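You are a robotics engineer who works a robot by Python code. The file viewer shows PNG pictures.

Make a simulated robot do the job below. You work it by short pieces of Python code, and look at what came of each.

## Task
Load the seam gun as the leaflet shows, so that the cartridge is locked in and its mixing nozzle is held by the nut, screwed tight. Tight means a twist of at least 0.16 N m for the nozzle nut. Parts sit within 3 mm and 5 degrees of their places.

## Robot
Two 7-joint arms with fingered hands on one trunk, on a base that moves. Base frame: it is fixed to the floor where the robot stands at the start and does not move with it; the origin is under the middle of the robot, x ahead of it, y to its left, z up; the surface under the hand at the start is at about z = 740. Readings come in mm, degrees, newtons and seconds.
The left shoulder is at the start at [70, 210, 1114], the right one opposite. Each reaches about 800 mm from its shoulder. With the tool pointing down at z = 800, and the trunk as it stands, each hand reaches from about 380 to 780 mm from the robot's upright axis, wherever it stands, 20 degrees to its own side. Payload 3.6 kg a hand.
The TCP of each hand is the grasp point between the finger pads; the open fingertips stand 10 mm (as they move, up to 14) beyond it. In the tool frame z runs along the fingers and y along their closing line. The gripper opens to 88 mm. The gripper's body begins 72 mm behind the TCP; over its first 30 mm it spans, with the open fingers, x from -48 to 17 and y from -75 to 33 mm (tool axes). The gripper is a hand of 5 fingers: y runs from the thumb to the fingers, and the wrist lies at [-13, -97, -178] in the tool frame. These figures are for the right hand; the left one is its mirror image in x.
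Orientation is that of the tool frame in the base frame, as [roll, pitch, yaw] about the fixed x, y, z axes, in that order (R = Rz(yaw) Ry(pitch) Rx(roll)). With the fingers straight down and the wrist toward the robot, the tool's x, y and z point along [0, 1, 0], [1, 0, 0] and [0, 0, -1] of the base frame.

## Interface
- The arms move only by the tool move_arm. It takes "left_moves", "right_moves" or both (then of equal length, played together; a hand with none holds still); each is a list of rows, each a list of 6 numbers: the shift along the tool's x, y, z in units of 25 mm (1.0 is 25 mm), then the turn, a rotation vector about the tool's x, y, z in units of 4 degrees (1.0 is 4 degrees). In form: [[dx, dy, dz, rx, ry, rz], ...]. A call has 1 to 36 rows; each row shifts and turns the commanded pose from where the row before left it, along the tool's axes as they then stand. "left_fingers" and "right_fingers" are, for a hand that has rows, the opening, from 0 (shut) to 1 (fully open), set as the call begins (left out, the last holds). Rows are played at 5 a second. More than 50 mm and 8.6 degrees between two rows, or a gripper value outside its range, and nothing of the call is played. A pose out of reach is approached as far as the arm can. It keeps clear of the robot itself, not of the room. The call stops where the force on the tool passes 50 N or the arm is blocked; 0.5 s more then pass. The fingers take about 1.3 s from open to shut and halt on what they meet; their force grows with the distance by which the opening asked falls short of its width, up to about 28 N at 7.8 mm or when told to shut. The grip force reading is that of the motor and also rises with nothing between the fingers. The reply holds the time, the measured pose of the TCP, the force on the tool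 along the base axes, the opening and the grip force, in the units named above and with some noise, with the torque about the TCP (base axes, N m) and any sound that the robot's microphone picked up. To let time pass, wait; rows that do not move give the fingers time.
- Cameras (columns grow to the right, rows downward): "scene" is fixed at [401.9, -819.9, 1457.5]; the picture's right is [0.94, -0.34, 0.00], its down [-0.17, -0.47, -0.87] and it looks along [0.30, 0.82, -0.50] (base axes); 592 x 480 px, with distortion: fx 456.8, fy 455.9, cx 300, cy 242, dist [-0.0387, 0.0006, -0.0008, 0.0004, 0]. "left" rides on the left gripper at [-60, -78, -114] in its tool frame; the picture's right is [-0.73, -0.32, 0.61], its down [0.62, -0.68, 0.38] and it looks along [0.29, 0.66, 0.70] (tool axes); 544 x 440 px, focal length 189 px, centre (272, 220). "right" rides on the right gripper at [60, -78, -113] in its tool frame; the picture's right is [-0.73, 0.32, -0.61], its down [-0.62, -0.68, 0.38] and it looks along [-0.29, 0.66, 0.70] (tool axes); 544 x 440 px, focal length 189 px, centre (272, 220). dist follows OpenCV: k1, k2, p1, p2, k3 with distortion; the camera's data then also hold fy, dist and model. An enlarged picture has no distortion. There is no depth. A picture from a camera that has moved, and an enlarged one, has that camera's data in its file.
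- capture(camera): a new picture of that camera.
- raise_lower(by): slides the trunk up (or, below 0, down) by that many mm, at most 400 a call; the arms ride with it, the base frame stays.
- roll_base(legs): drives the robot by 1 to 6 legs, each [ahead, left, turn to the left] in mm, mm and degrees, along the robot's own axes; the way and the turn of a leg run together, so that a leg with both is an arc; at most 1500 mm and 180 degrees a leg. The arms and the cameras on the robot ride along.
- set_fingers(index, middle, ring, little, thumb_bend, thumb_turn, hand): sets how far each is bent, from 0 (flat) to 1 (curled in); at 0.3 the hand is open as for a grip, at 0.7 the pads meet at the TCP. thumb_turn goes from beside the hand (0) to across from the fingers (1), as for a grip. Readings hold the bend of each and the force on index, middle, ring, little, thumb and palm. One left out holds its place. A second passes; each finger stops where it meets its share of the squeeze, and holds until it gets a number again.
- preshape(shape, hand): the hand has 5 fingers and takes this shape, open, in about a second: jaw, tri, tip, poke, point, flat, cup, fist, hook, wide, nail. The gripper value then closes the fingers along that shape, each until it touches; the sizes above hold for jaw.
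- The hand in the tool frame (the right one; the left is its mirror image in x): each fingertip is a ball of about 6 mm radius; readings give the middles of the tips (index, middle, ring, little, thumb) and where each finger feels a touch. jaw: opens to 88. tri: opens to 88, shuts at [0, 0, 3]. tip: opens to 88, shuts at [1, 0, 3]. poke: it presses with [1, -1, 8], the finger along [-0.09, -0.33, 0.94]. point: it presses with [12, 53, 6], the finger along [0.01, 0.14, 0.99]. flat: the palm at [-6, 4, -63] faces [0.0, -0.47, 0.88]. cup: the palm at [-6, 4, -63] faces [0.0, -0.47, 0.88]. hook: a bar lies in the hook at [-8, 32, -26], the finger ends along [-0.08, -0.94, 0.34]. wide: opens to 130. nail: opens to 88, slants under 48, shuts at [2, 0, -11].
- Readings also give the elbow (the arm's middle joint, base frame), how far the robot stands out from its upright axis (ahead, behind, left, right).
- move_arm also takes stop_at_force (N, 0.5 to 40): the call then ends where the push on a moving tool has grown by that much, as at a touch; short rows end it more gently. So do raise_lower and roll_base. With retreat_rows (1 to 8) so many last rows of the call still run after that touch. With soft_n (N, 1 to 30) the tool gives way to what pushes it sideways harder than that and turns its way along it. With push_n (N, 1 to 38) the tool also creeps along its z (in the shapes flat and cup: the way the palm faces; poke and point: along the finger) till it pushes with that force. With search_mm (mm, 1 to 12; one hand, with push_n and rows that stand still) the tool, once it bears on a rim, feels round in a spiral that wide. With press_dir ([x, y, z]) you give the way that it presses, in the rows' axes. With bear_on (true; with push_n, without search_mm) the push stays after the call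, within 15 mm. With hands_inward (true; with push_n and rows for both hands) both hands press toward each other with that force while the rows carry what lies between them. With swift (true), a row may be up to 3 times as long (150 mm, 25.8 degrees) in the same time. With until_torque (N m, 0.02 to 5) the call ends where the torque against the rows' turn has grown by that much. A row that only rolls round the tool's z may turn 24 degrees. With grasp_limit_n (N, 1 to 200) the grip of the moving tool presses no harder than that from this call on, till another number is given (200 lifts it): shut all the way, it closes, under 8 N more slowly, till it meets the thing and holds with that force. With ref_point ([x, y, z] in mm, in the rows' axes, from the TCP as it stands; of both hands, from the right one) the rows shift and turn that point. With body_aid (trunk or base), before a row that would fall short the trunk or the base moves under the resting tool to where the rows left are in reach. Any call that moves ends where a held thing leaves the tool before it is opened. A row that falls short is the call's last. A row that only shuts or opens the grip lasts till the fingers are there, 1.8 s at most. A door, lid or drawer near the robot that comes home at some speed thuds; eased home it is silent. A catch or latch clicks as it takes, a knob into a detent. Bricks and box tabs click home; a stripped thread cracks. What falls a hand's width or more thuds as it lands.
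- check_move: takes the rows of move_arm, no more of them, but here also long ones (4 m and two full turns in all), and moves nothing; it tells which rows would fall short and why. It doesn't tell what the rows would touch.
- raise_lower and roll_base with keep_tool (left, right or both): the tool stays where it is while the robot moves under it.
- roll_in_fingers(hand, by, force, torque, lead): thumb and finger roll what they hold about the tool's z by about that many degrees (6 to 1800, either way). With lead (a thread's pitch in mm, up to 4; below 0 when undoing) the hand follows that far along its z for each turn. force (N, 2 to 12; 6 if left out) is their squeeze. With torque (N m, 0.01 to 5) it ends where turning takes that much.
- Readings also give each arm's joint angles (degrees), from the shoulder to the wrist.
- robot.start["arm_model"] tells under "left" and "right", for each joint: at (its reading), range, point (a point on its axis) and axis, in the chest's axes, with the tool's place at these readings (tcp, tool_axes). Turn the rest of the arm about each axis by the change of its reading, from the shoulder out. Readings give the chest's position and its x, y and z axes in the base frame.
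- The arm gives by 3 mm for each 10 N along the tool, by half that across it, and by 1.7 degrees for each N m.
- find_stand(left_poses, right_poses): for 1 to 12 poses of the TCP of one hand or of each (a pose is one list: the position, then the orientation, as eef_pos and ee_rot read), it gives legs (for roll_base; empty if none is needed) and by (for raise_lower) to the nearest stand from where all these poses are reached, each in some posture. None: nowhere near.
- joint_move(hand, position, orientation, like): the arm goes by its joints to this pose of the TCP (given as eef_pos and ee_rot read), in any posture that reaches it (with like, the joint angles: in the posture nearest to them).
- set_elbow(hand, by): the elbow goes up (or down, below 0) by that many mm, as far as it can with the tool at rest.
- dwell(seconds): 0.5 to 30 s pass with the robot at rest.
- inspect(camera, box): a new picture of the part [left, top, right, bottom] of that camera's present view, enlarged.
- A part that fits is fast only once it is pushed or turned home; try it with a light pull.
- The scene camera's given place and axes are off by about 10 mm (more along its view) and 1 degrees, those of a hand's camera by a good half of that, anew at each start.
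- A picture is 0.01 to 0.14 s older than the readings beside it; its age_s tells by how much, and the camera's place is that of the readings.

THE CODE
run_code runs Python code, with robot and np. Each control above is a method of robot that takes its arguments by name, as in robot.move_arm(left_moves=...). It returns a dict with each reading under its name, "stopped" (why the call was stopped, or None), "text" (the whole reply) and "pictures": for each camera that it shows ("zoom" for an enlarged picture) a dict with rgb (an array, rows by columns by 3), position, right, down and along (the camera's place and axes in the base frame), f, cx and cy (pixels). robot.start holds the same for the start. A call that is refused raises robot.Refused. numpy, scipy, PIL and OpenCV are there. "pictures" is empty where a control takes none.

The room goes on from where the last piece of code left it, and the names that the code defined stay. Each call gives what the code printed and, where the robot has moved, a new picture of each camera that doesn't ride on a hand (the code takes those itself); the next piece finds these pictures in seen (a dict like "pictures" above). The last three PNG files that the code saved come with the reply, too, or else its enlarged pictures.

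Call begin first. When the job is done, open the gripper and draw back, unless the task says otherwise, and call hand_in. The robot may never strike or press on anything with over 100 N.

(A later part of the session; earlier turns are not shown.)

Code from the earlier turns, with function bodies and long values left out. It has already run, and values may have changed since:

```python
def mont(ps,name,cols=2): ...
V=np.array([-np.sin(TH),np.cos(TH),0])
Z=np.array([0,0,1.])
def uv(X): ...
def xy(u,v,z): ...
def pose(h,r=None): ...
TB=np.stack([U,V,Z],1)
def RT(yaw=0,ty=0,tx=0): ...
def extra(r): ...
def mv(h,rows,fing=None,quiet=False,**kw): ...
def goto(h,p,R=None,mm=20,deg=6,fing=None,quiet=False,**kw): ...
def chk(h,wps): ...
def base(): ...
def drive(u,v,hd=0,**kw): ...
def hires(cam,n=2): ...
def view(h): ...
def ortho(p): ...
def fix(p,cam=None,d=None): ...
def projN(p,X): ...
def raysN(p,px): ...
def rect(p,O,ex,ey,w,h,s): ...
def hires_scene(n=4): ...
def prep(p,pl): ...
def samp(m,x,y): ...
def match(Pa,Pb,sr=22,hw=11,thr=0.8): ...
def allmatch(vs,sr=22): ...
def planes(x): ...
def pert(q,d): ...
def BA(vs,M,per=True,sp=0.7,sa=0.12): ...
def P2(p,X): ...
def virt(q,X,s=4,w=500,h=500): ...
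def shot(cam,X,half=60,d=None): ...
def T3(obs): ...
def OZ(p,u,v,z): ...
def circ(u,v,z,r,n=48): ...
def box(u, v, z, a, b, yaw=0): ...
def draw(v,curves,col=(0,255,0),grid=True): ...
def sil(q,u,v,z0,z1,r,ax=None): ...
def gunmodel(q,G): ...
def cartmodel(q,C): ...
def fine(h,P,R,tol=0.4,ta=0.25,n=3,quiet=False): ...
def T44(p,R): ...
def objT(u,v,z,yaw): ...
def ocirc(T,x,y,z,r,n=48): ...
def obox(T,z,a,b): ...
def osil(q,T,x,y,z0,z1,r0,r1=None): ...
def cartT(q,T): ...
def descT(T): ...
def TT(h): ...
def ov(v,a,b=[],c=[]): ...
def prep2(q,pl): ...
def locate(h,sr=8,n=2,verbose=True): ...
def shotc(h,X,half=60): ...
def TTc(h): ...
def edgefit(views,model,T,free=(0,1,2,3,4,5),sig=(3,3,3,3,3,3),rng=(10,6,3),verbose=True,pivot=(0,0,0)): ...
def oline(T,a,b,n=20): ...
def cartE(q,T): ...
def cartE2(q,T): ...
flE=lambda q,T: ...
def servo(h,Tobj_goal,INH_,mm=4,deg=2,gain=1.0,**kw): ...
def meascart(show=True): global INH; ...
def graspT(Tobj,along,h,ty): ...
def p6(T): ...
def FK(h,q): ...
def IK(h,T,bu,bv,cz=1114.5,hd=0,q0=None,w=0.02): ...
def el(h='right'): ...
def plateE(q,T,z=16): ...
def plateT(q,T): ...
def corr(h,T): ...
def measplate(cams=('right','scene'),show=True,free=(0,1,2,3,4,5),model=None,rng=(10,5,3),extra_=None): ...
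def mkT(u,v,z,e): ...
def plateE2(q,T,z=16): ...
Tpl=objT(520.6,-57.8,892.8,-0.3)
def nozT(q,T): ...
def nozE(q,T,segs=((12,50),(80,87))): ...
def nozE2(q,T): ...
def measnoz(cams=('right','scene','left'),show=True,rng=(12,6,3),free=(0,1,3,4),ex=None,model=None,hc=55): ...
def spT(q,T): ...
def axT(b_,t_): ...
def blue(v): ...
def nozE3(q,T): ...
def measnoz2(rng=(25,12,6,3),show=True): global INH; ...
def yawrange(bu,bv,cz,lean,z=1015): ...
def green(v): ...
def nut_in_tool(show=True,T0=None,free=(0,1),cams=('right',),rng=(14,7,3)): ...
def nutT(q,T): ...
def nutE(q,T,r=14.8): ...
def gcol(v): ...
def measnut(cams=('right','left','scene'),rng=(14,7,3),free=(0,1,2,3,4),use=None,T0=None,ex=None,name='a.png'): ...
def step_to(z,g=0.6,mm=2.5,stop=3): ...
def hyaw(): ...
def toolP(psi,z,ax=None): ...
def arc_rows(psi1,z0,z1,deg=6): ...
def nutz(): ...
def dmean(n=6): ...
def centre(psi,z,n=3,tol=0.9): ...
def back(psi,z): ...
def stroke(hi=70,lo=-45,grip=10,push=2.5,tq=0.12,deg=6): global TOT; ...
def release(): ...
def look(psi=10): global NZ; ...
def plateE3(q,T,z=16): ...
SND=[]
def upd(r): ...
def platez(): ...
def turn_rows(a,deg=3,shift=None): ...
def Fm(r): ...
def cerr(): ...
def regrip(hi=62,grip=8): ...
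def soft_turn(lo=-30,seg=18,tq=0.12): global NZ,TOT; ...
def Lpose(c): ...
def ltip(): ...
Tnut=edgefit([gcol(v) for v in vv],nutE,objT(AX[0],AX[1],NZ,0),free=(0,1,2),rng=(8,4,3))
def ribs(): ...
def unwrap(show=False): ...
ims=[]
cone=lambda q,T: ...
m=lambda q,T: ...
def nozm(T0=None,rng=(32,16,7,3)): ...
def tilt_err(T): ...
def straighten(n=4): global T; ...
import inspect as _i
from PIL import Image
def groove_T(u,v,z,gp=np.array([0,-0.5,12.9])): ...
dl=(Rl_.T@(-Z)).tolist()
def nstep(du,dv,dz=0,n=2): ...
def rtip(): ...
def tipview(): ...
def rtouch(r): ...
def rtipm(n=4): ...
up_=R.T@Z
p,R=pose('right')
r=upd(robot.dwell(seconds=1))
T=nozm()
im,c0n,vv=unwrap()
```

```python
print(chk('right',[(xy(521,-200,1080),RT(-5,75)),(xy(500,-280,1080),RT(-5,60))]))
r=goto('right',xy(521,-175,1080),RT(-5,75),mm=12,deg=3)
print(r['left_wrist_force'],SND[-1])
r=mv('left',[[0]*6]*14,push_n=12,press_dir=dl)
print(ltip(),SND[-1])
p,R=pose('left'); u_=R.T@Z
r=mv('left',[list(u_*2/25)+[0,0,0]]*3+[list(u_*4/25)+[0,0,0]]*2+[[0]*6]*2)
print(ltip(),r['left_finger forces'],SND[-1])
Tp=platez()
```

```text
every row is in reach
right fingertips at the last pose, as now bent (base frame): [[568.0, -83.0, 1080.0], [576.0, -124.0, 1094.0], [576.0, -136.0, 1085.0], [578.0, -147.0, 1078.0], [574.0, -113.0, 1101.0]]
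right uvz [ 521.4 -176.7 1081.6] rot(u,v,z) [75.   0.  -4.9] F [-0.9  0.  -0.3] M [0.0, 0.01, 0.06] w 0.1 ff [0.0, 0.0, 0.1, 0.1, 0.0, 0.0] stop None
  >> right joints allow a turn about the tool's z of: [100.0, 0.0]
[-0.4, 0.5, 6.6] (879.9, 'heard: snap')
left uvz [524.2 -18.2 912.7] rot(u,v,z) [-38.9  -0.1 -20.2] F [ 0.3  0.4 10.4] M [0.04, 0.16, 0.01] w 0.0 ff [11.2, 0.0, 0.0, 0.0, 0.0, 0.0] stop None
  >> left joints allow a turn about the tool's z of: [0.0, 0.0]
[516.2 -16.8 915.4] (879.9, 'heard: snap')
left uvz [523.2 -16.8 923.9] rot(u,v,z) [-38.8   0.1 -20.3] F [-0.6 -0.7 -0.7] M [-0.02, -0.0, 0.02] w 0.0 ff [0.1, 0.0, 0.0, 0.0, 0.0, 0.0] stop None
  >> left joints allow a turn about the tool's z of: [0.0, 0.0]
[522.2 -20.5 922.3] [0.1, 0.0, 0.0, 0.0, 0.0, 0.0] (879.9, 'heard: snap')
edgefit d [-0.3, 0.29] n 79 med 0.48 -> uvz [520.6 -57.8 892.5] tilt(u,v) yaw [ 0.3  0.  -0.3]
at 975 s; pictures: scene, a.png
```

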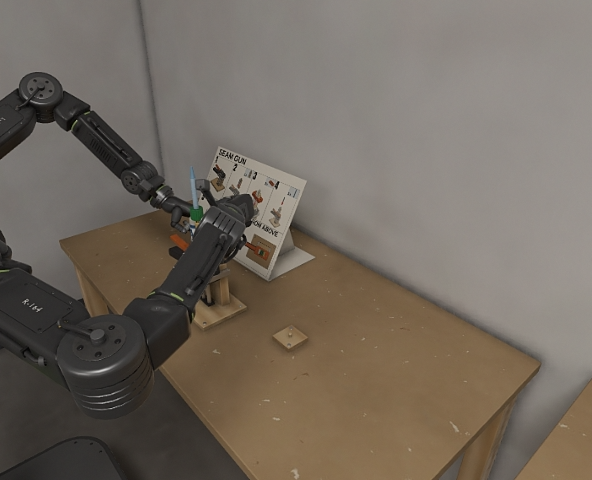

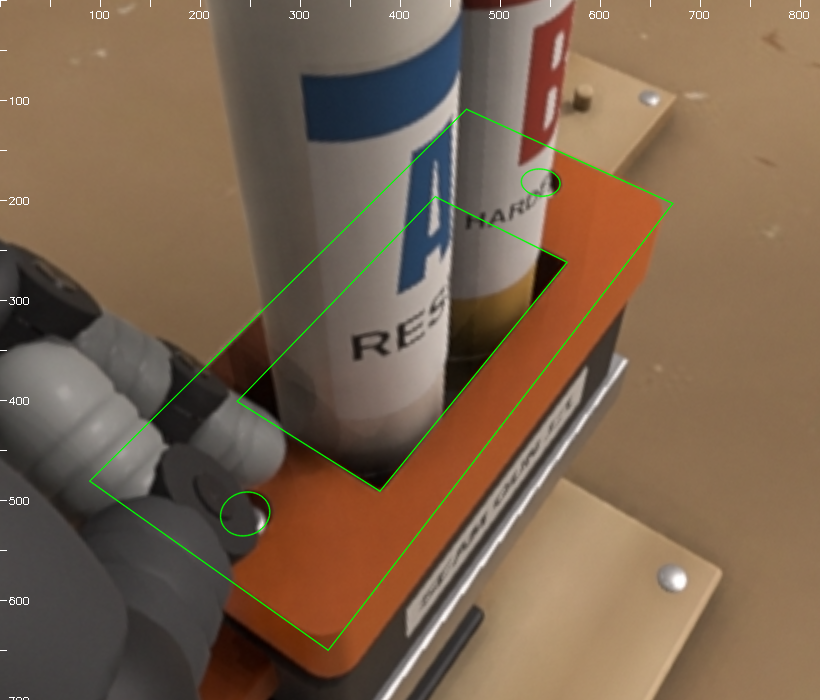

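```python
p,R=pose('left')
print(chk('left',[(p+V*35+Z*30,R),(xy(505,110,1030),R)]))
r=goto('left',p+V*35+Z*30,R,mm=6,stop_at_force=3)
if not r['stopped']:
    r=goto('left',xy(505,110,1030),R,mm=15,stop_at_force=4)
if not r['stopped']:
    r=upd(robot.preshape(shape='jaw',hand='left'))
    r=upd(robot.preshape(shape='jaw',hand='right'))
    r=upd(robot.dwell(seconds=1))
    print(r['left_width'],r['right_width'],SND[-1])
    a=robot.capture(camera='left')['pictures']['left']['rgb']; b=robot.capture(camera='right')['pictures']['right']['rgb']
    Image.fromarray(np.hstack([a,b])).save('b.png')
```

```text
every row is in reach
left fingertips at the last pose, as now bent (base frame): [[434.0, 279.0, 1029.0], [431.0, 312.0, 1056.0], [428.0, 327.0, 1053.0], [427.0, 339.0, 1051.0], [431.0, 299.0, 1060.0]]
left uvz [524.4  19.6 953.6] rot(u,v,z) [-38.8   0.1 -20.3] F [ 0.2  0.  -0.3] M [0.02, -0.02, 0.01] w 0.0 ff [0.0, 0.1, 0.1, 0.0, 0.0, 0.1] stop None
  >> left joints allow a turn about the tool's z of: [100.0, -120.0]
left uvz [ 503.7  109.  1030.2] rot(u,v,z) [-38.9   0.1 -20.3] F [-0.2  0.4 -0.5] M [0.01, -0.0, 0.0] w 0.0 ff [0.0, 0.0, 0.1, 0.0, 0.0, 0.1] stop None
  >> left joints allow a turn about the tool's z of: [90.0, -110.0]
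81.4 80.5 (879.9, 'heard: snap')
at 987 s; pictures: scene, b.png
```

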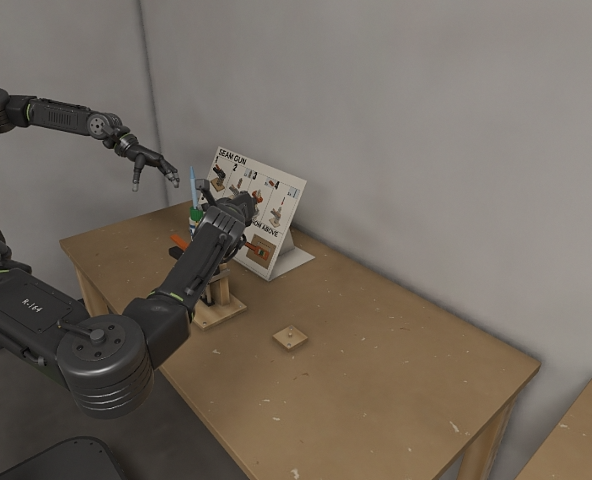

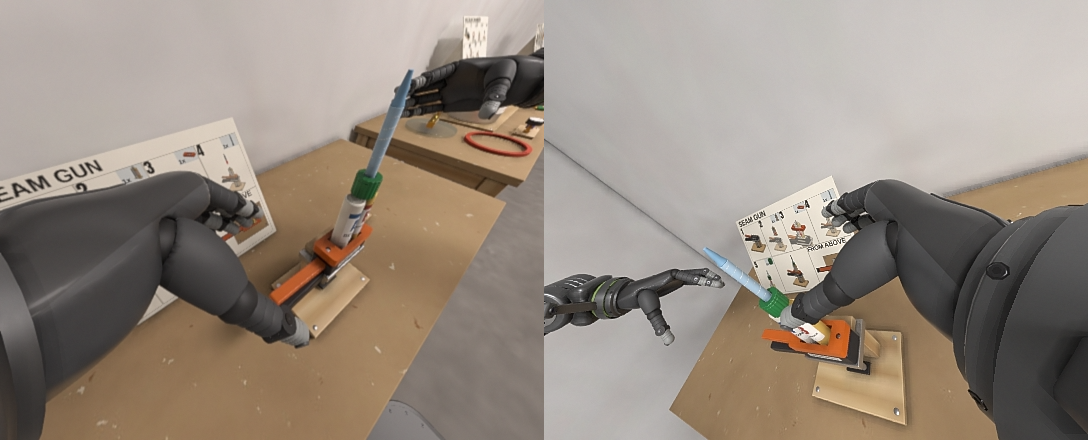

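```python
locate('left')
T=nozm()
print('tip', uv((T@np.array([0,0,114,1.]))[:3]))
print(chk('right',[(xy(490,-300,1100),RT(-5,55))]))
r=goto('right',xy(490,-300,1100),RT(-5,55),mm=15,deg=3,stop_at_force=5)
r=upd(robot.dwell(seconds=3)); print(SND[-1])
z=robot.inspect(camera='scene',box=[150,135,330,335])['pictures']['zoom']['rgb']
Image.fromarray(z).resize((z.shape[1]*2,z.shape[0]*2),Image.LANCZOS).save('b.png')
```

```text
locate left n 384 174 med px 0.11 dpos [-0.5  1.1  0. ] drot [0.08, -0.13, 0.1]
edgefit d [0.64, -0.51, 0.56] n 110 med 0.81 -> uvz [ 520.4  -58.  1008.2] tilt(u,v) yaw [-0.5  0.6 -0. ]
tip [ 521.5  -57.  1122.2]
every row is in reach
right fingertips at the last pose, as now bent (base frame): [[612.0, -90.0, 1103.0], [614.0, -97.0, 1091.0], [616.0, -107.0, 1081.0], [620.0, -127.0, 1080.0], [516.0, -121.0, 1099.0]]
right uvz [ 491.  -300.5 1100.7] rot(u,v,z) [55.2  0.3 -5.2] F [-0.6 -0.1  0. ] M [0.03, 0.01, -0.03] w 80.6 ff [0.0, 0.0, 0.0, 0.0, 0.1, 0.0] stop None
  >> right joints allow a turn about the tool's z of: [40.0, -80.0]
(879.9, 'heard: snap')
at 1012 s; pictures: scene, a.png, b.png
```

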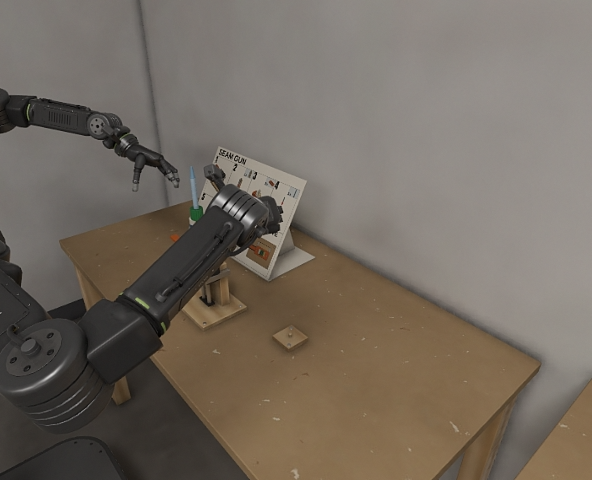

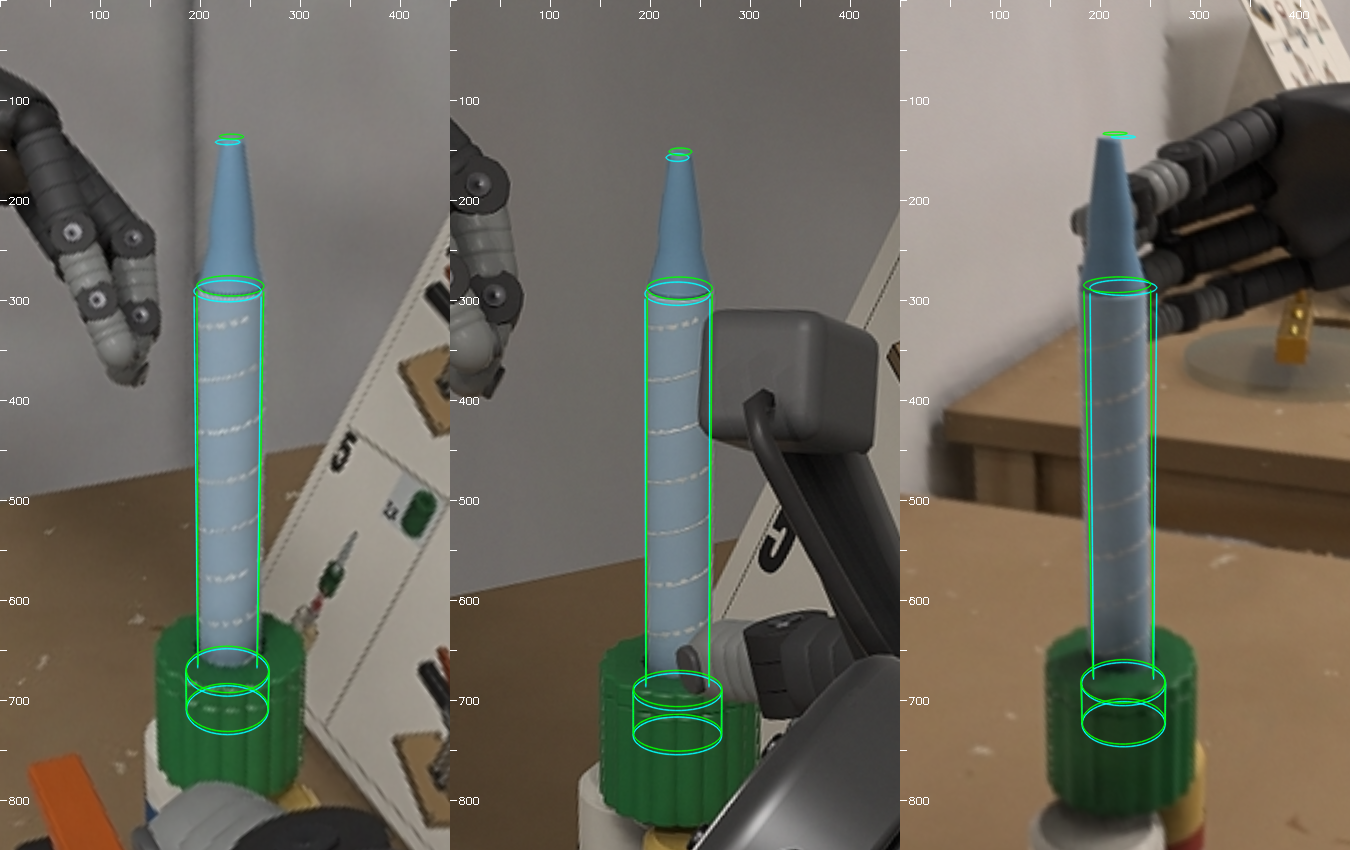

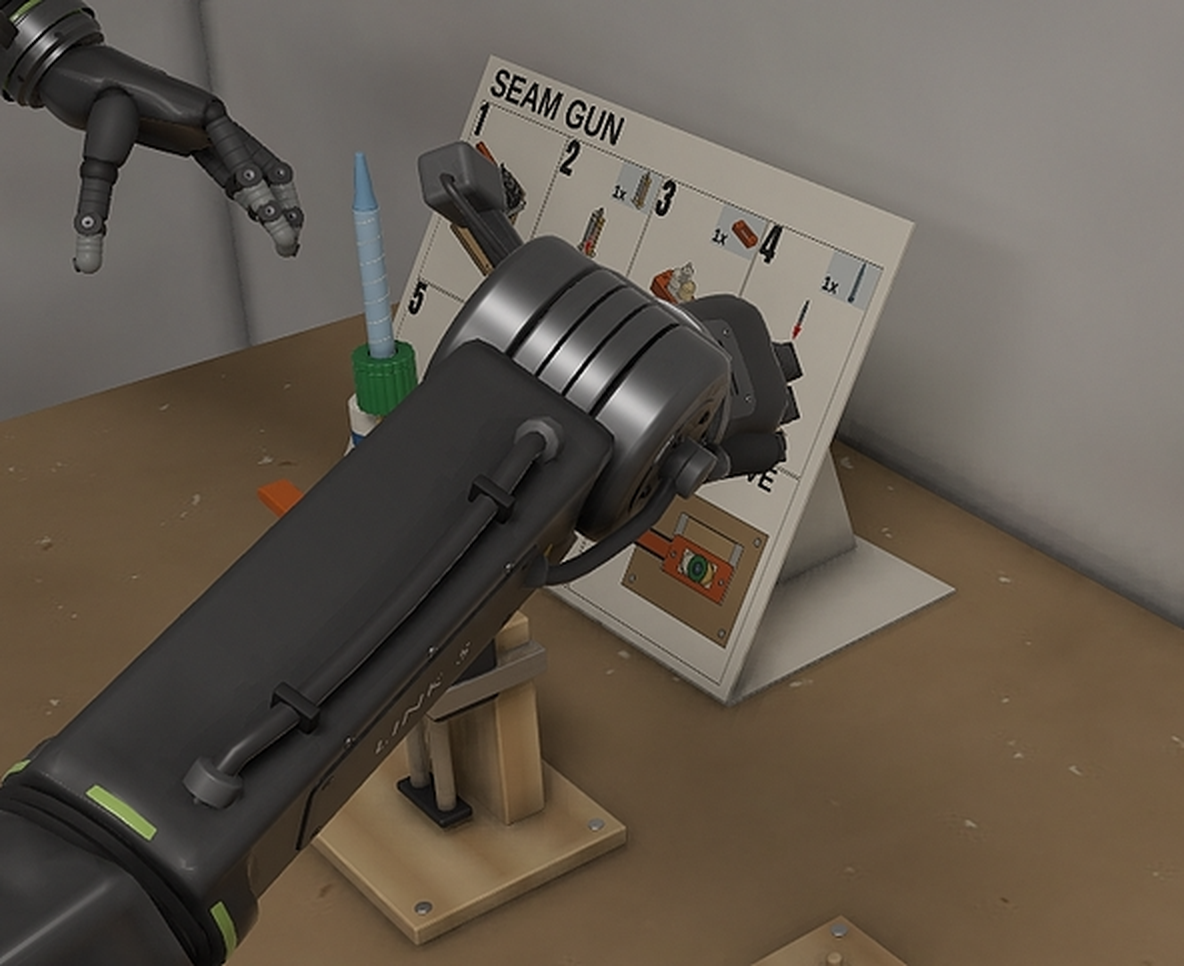

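```python
locate('left'); locate('right')
Xc=xy(520.5,-58,990)
vv=[virt(shotc(h,Xc,150),Xc,3,620,900) for h in ('left','right')]
mont([ov(v,plateT(v,Tpl)+nutT(v,objT(520.5,-58.1,995.8,0))+nozT(v,objT(520.4,-58.0,1007.6,0))[:2]) for v in vv],'a.png',2)
Image.fromarray(np.hstack([np.asarray(v['rgb']).astype(np.uint8) for v in vv])).save('b.png')
Tp=platez() if False else None
r=upd(robot.dwell(seconds=2)); print(SND[-1], r['left_mean force'], r['right_mean force'])
```

```text
locate left n 387 172 med px 0.11 dpos [-0.5  1.1 -0.1] drot [0.08, -0.14, 0.09]
locate right n 771 581 med px 0.09 dpos [-0.5 -1.3  0.2] drot [0.07, 0.08, 0.02]
(879.9, 'heard: snap') [-0.16, 0.13, -0.02] [0.0, 0.0, -0.01]
at 1027 s; pictures: scene, a.png, b.png
```

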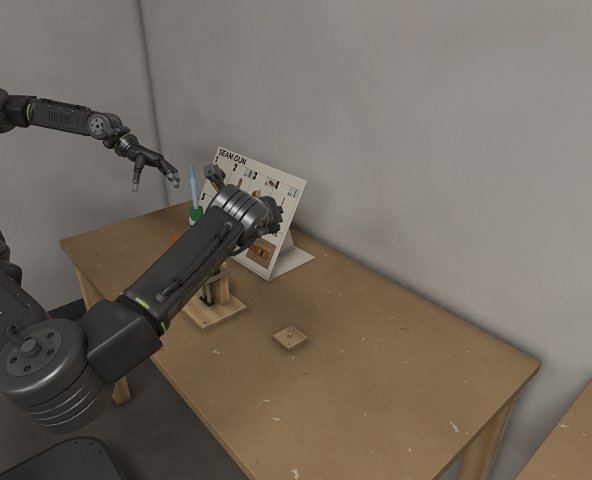

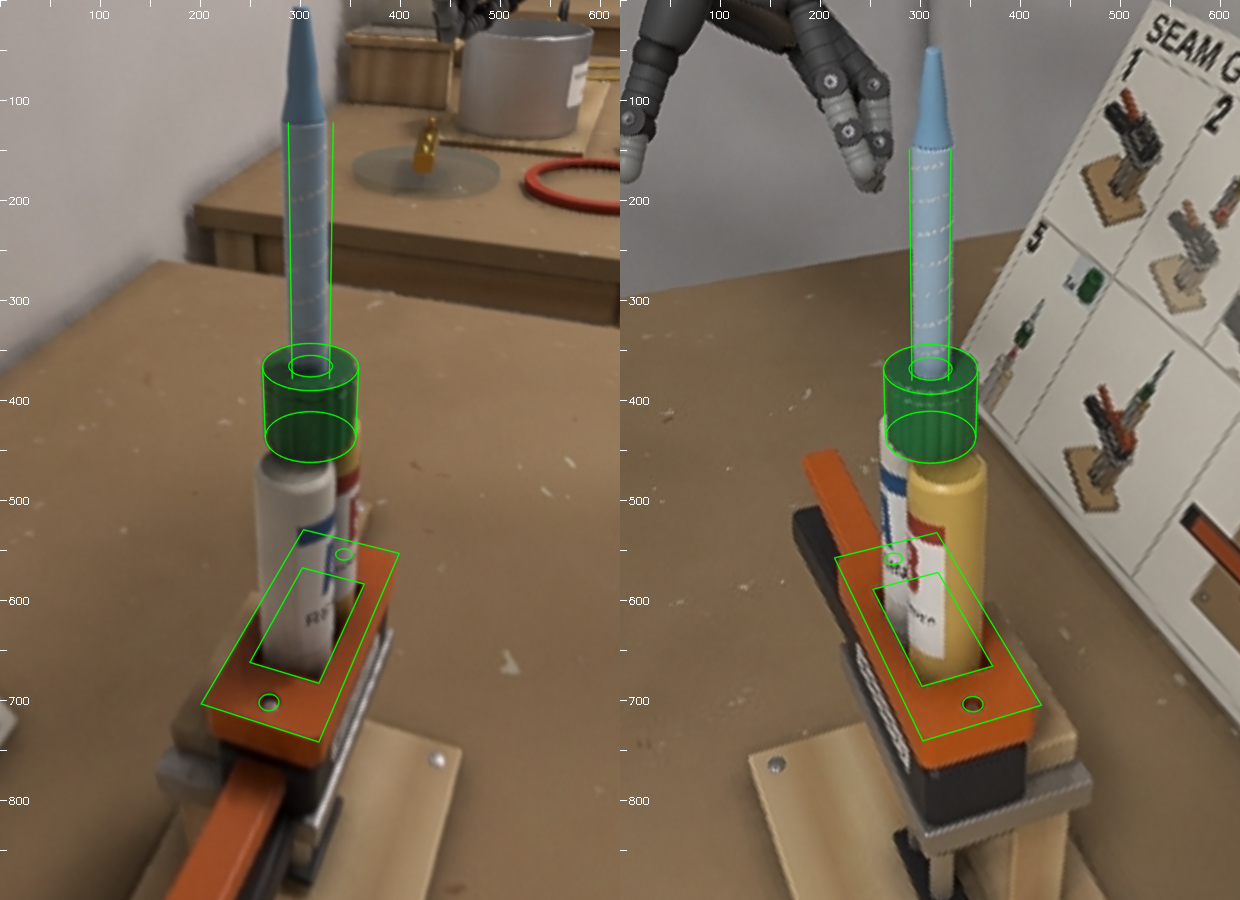

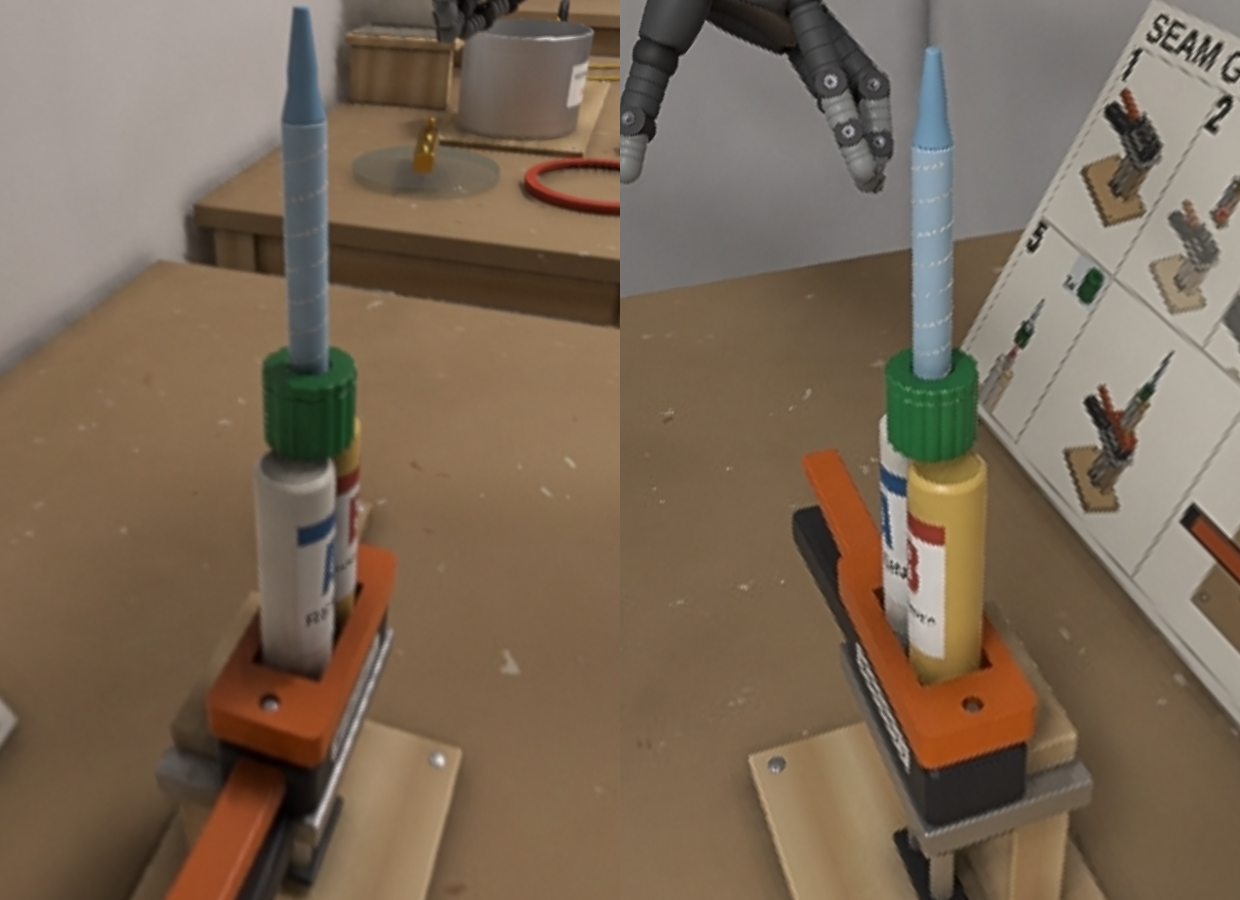

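Request:
hand_in()

```text
Handed in.
```

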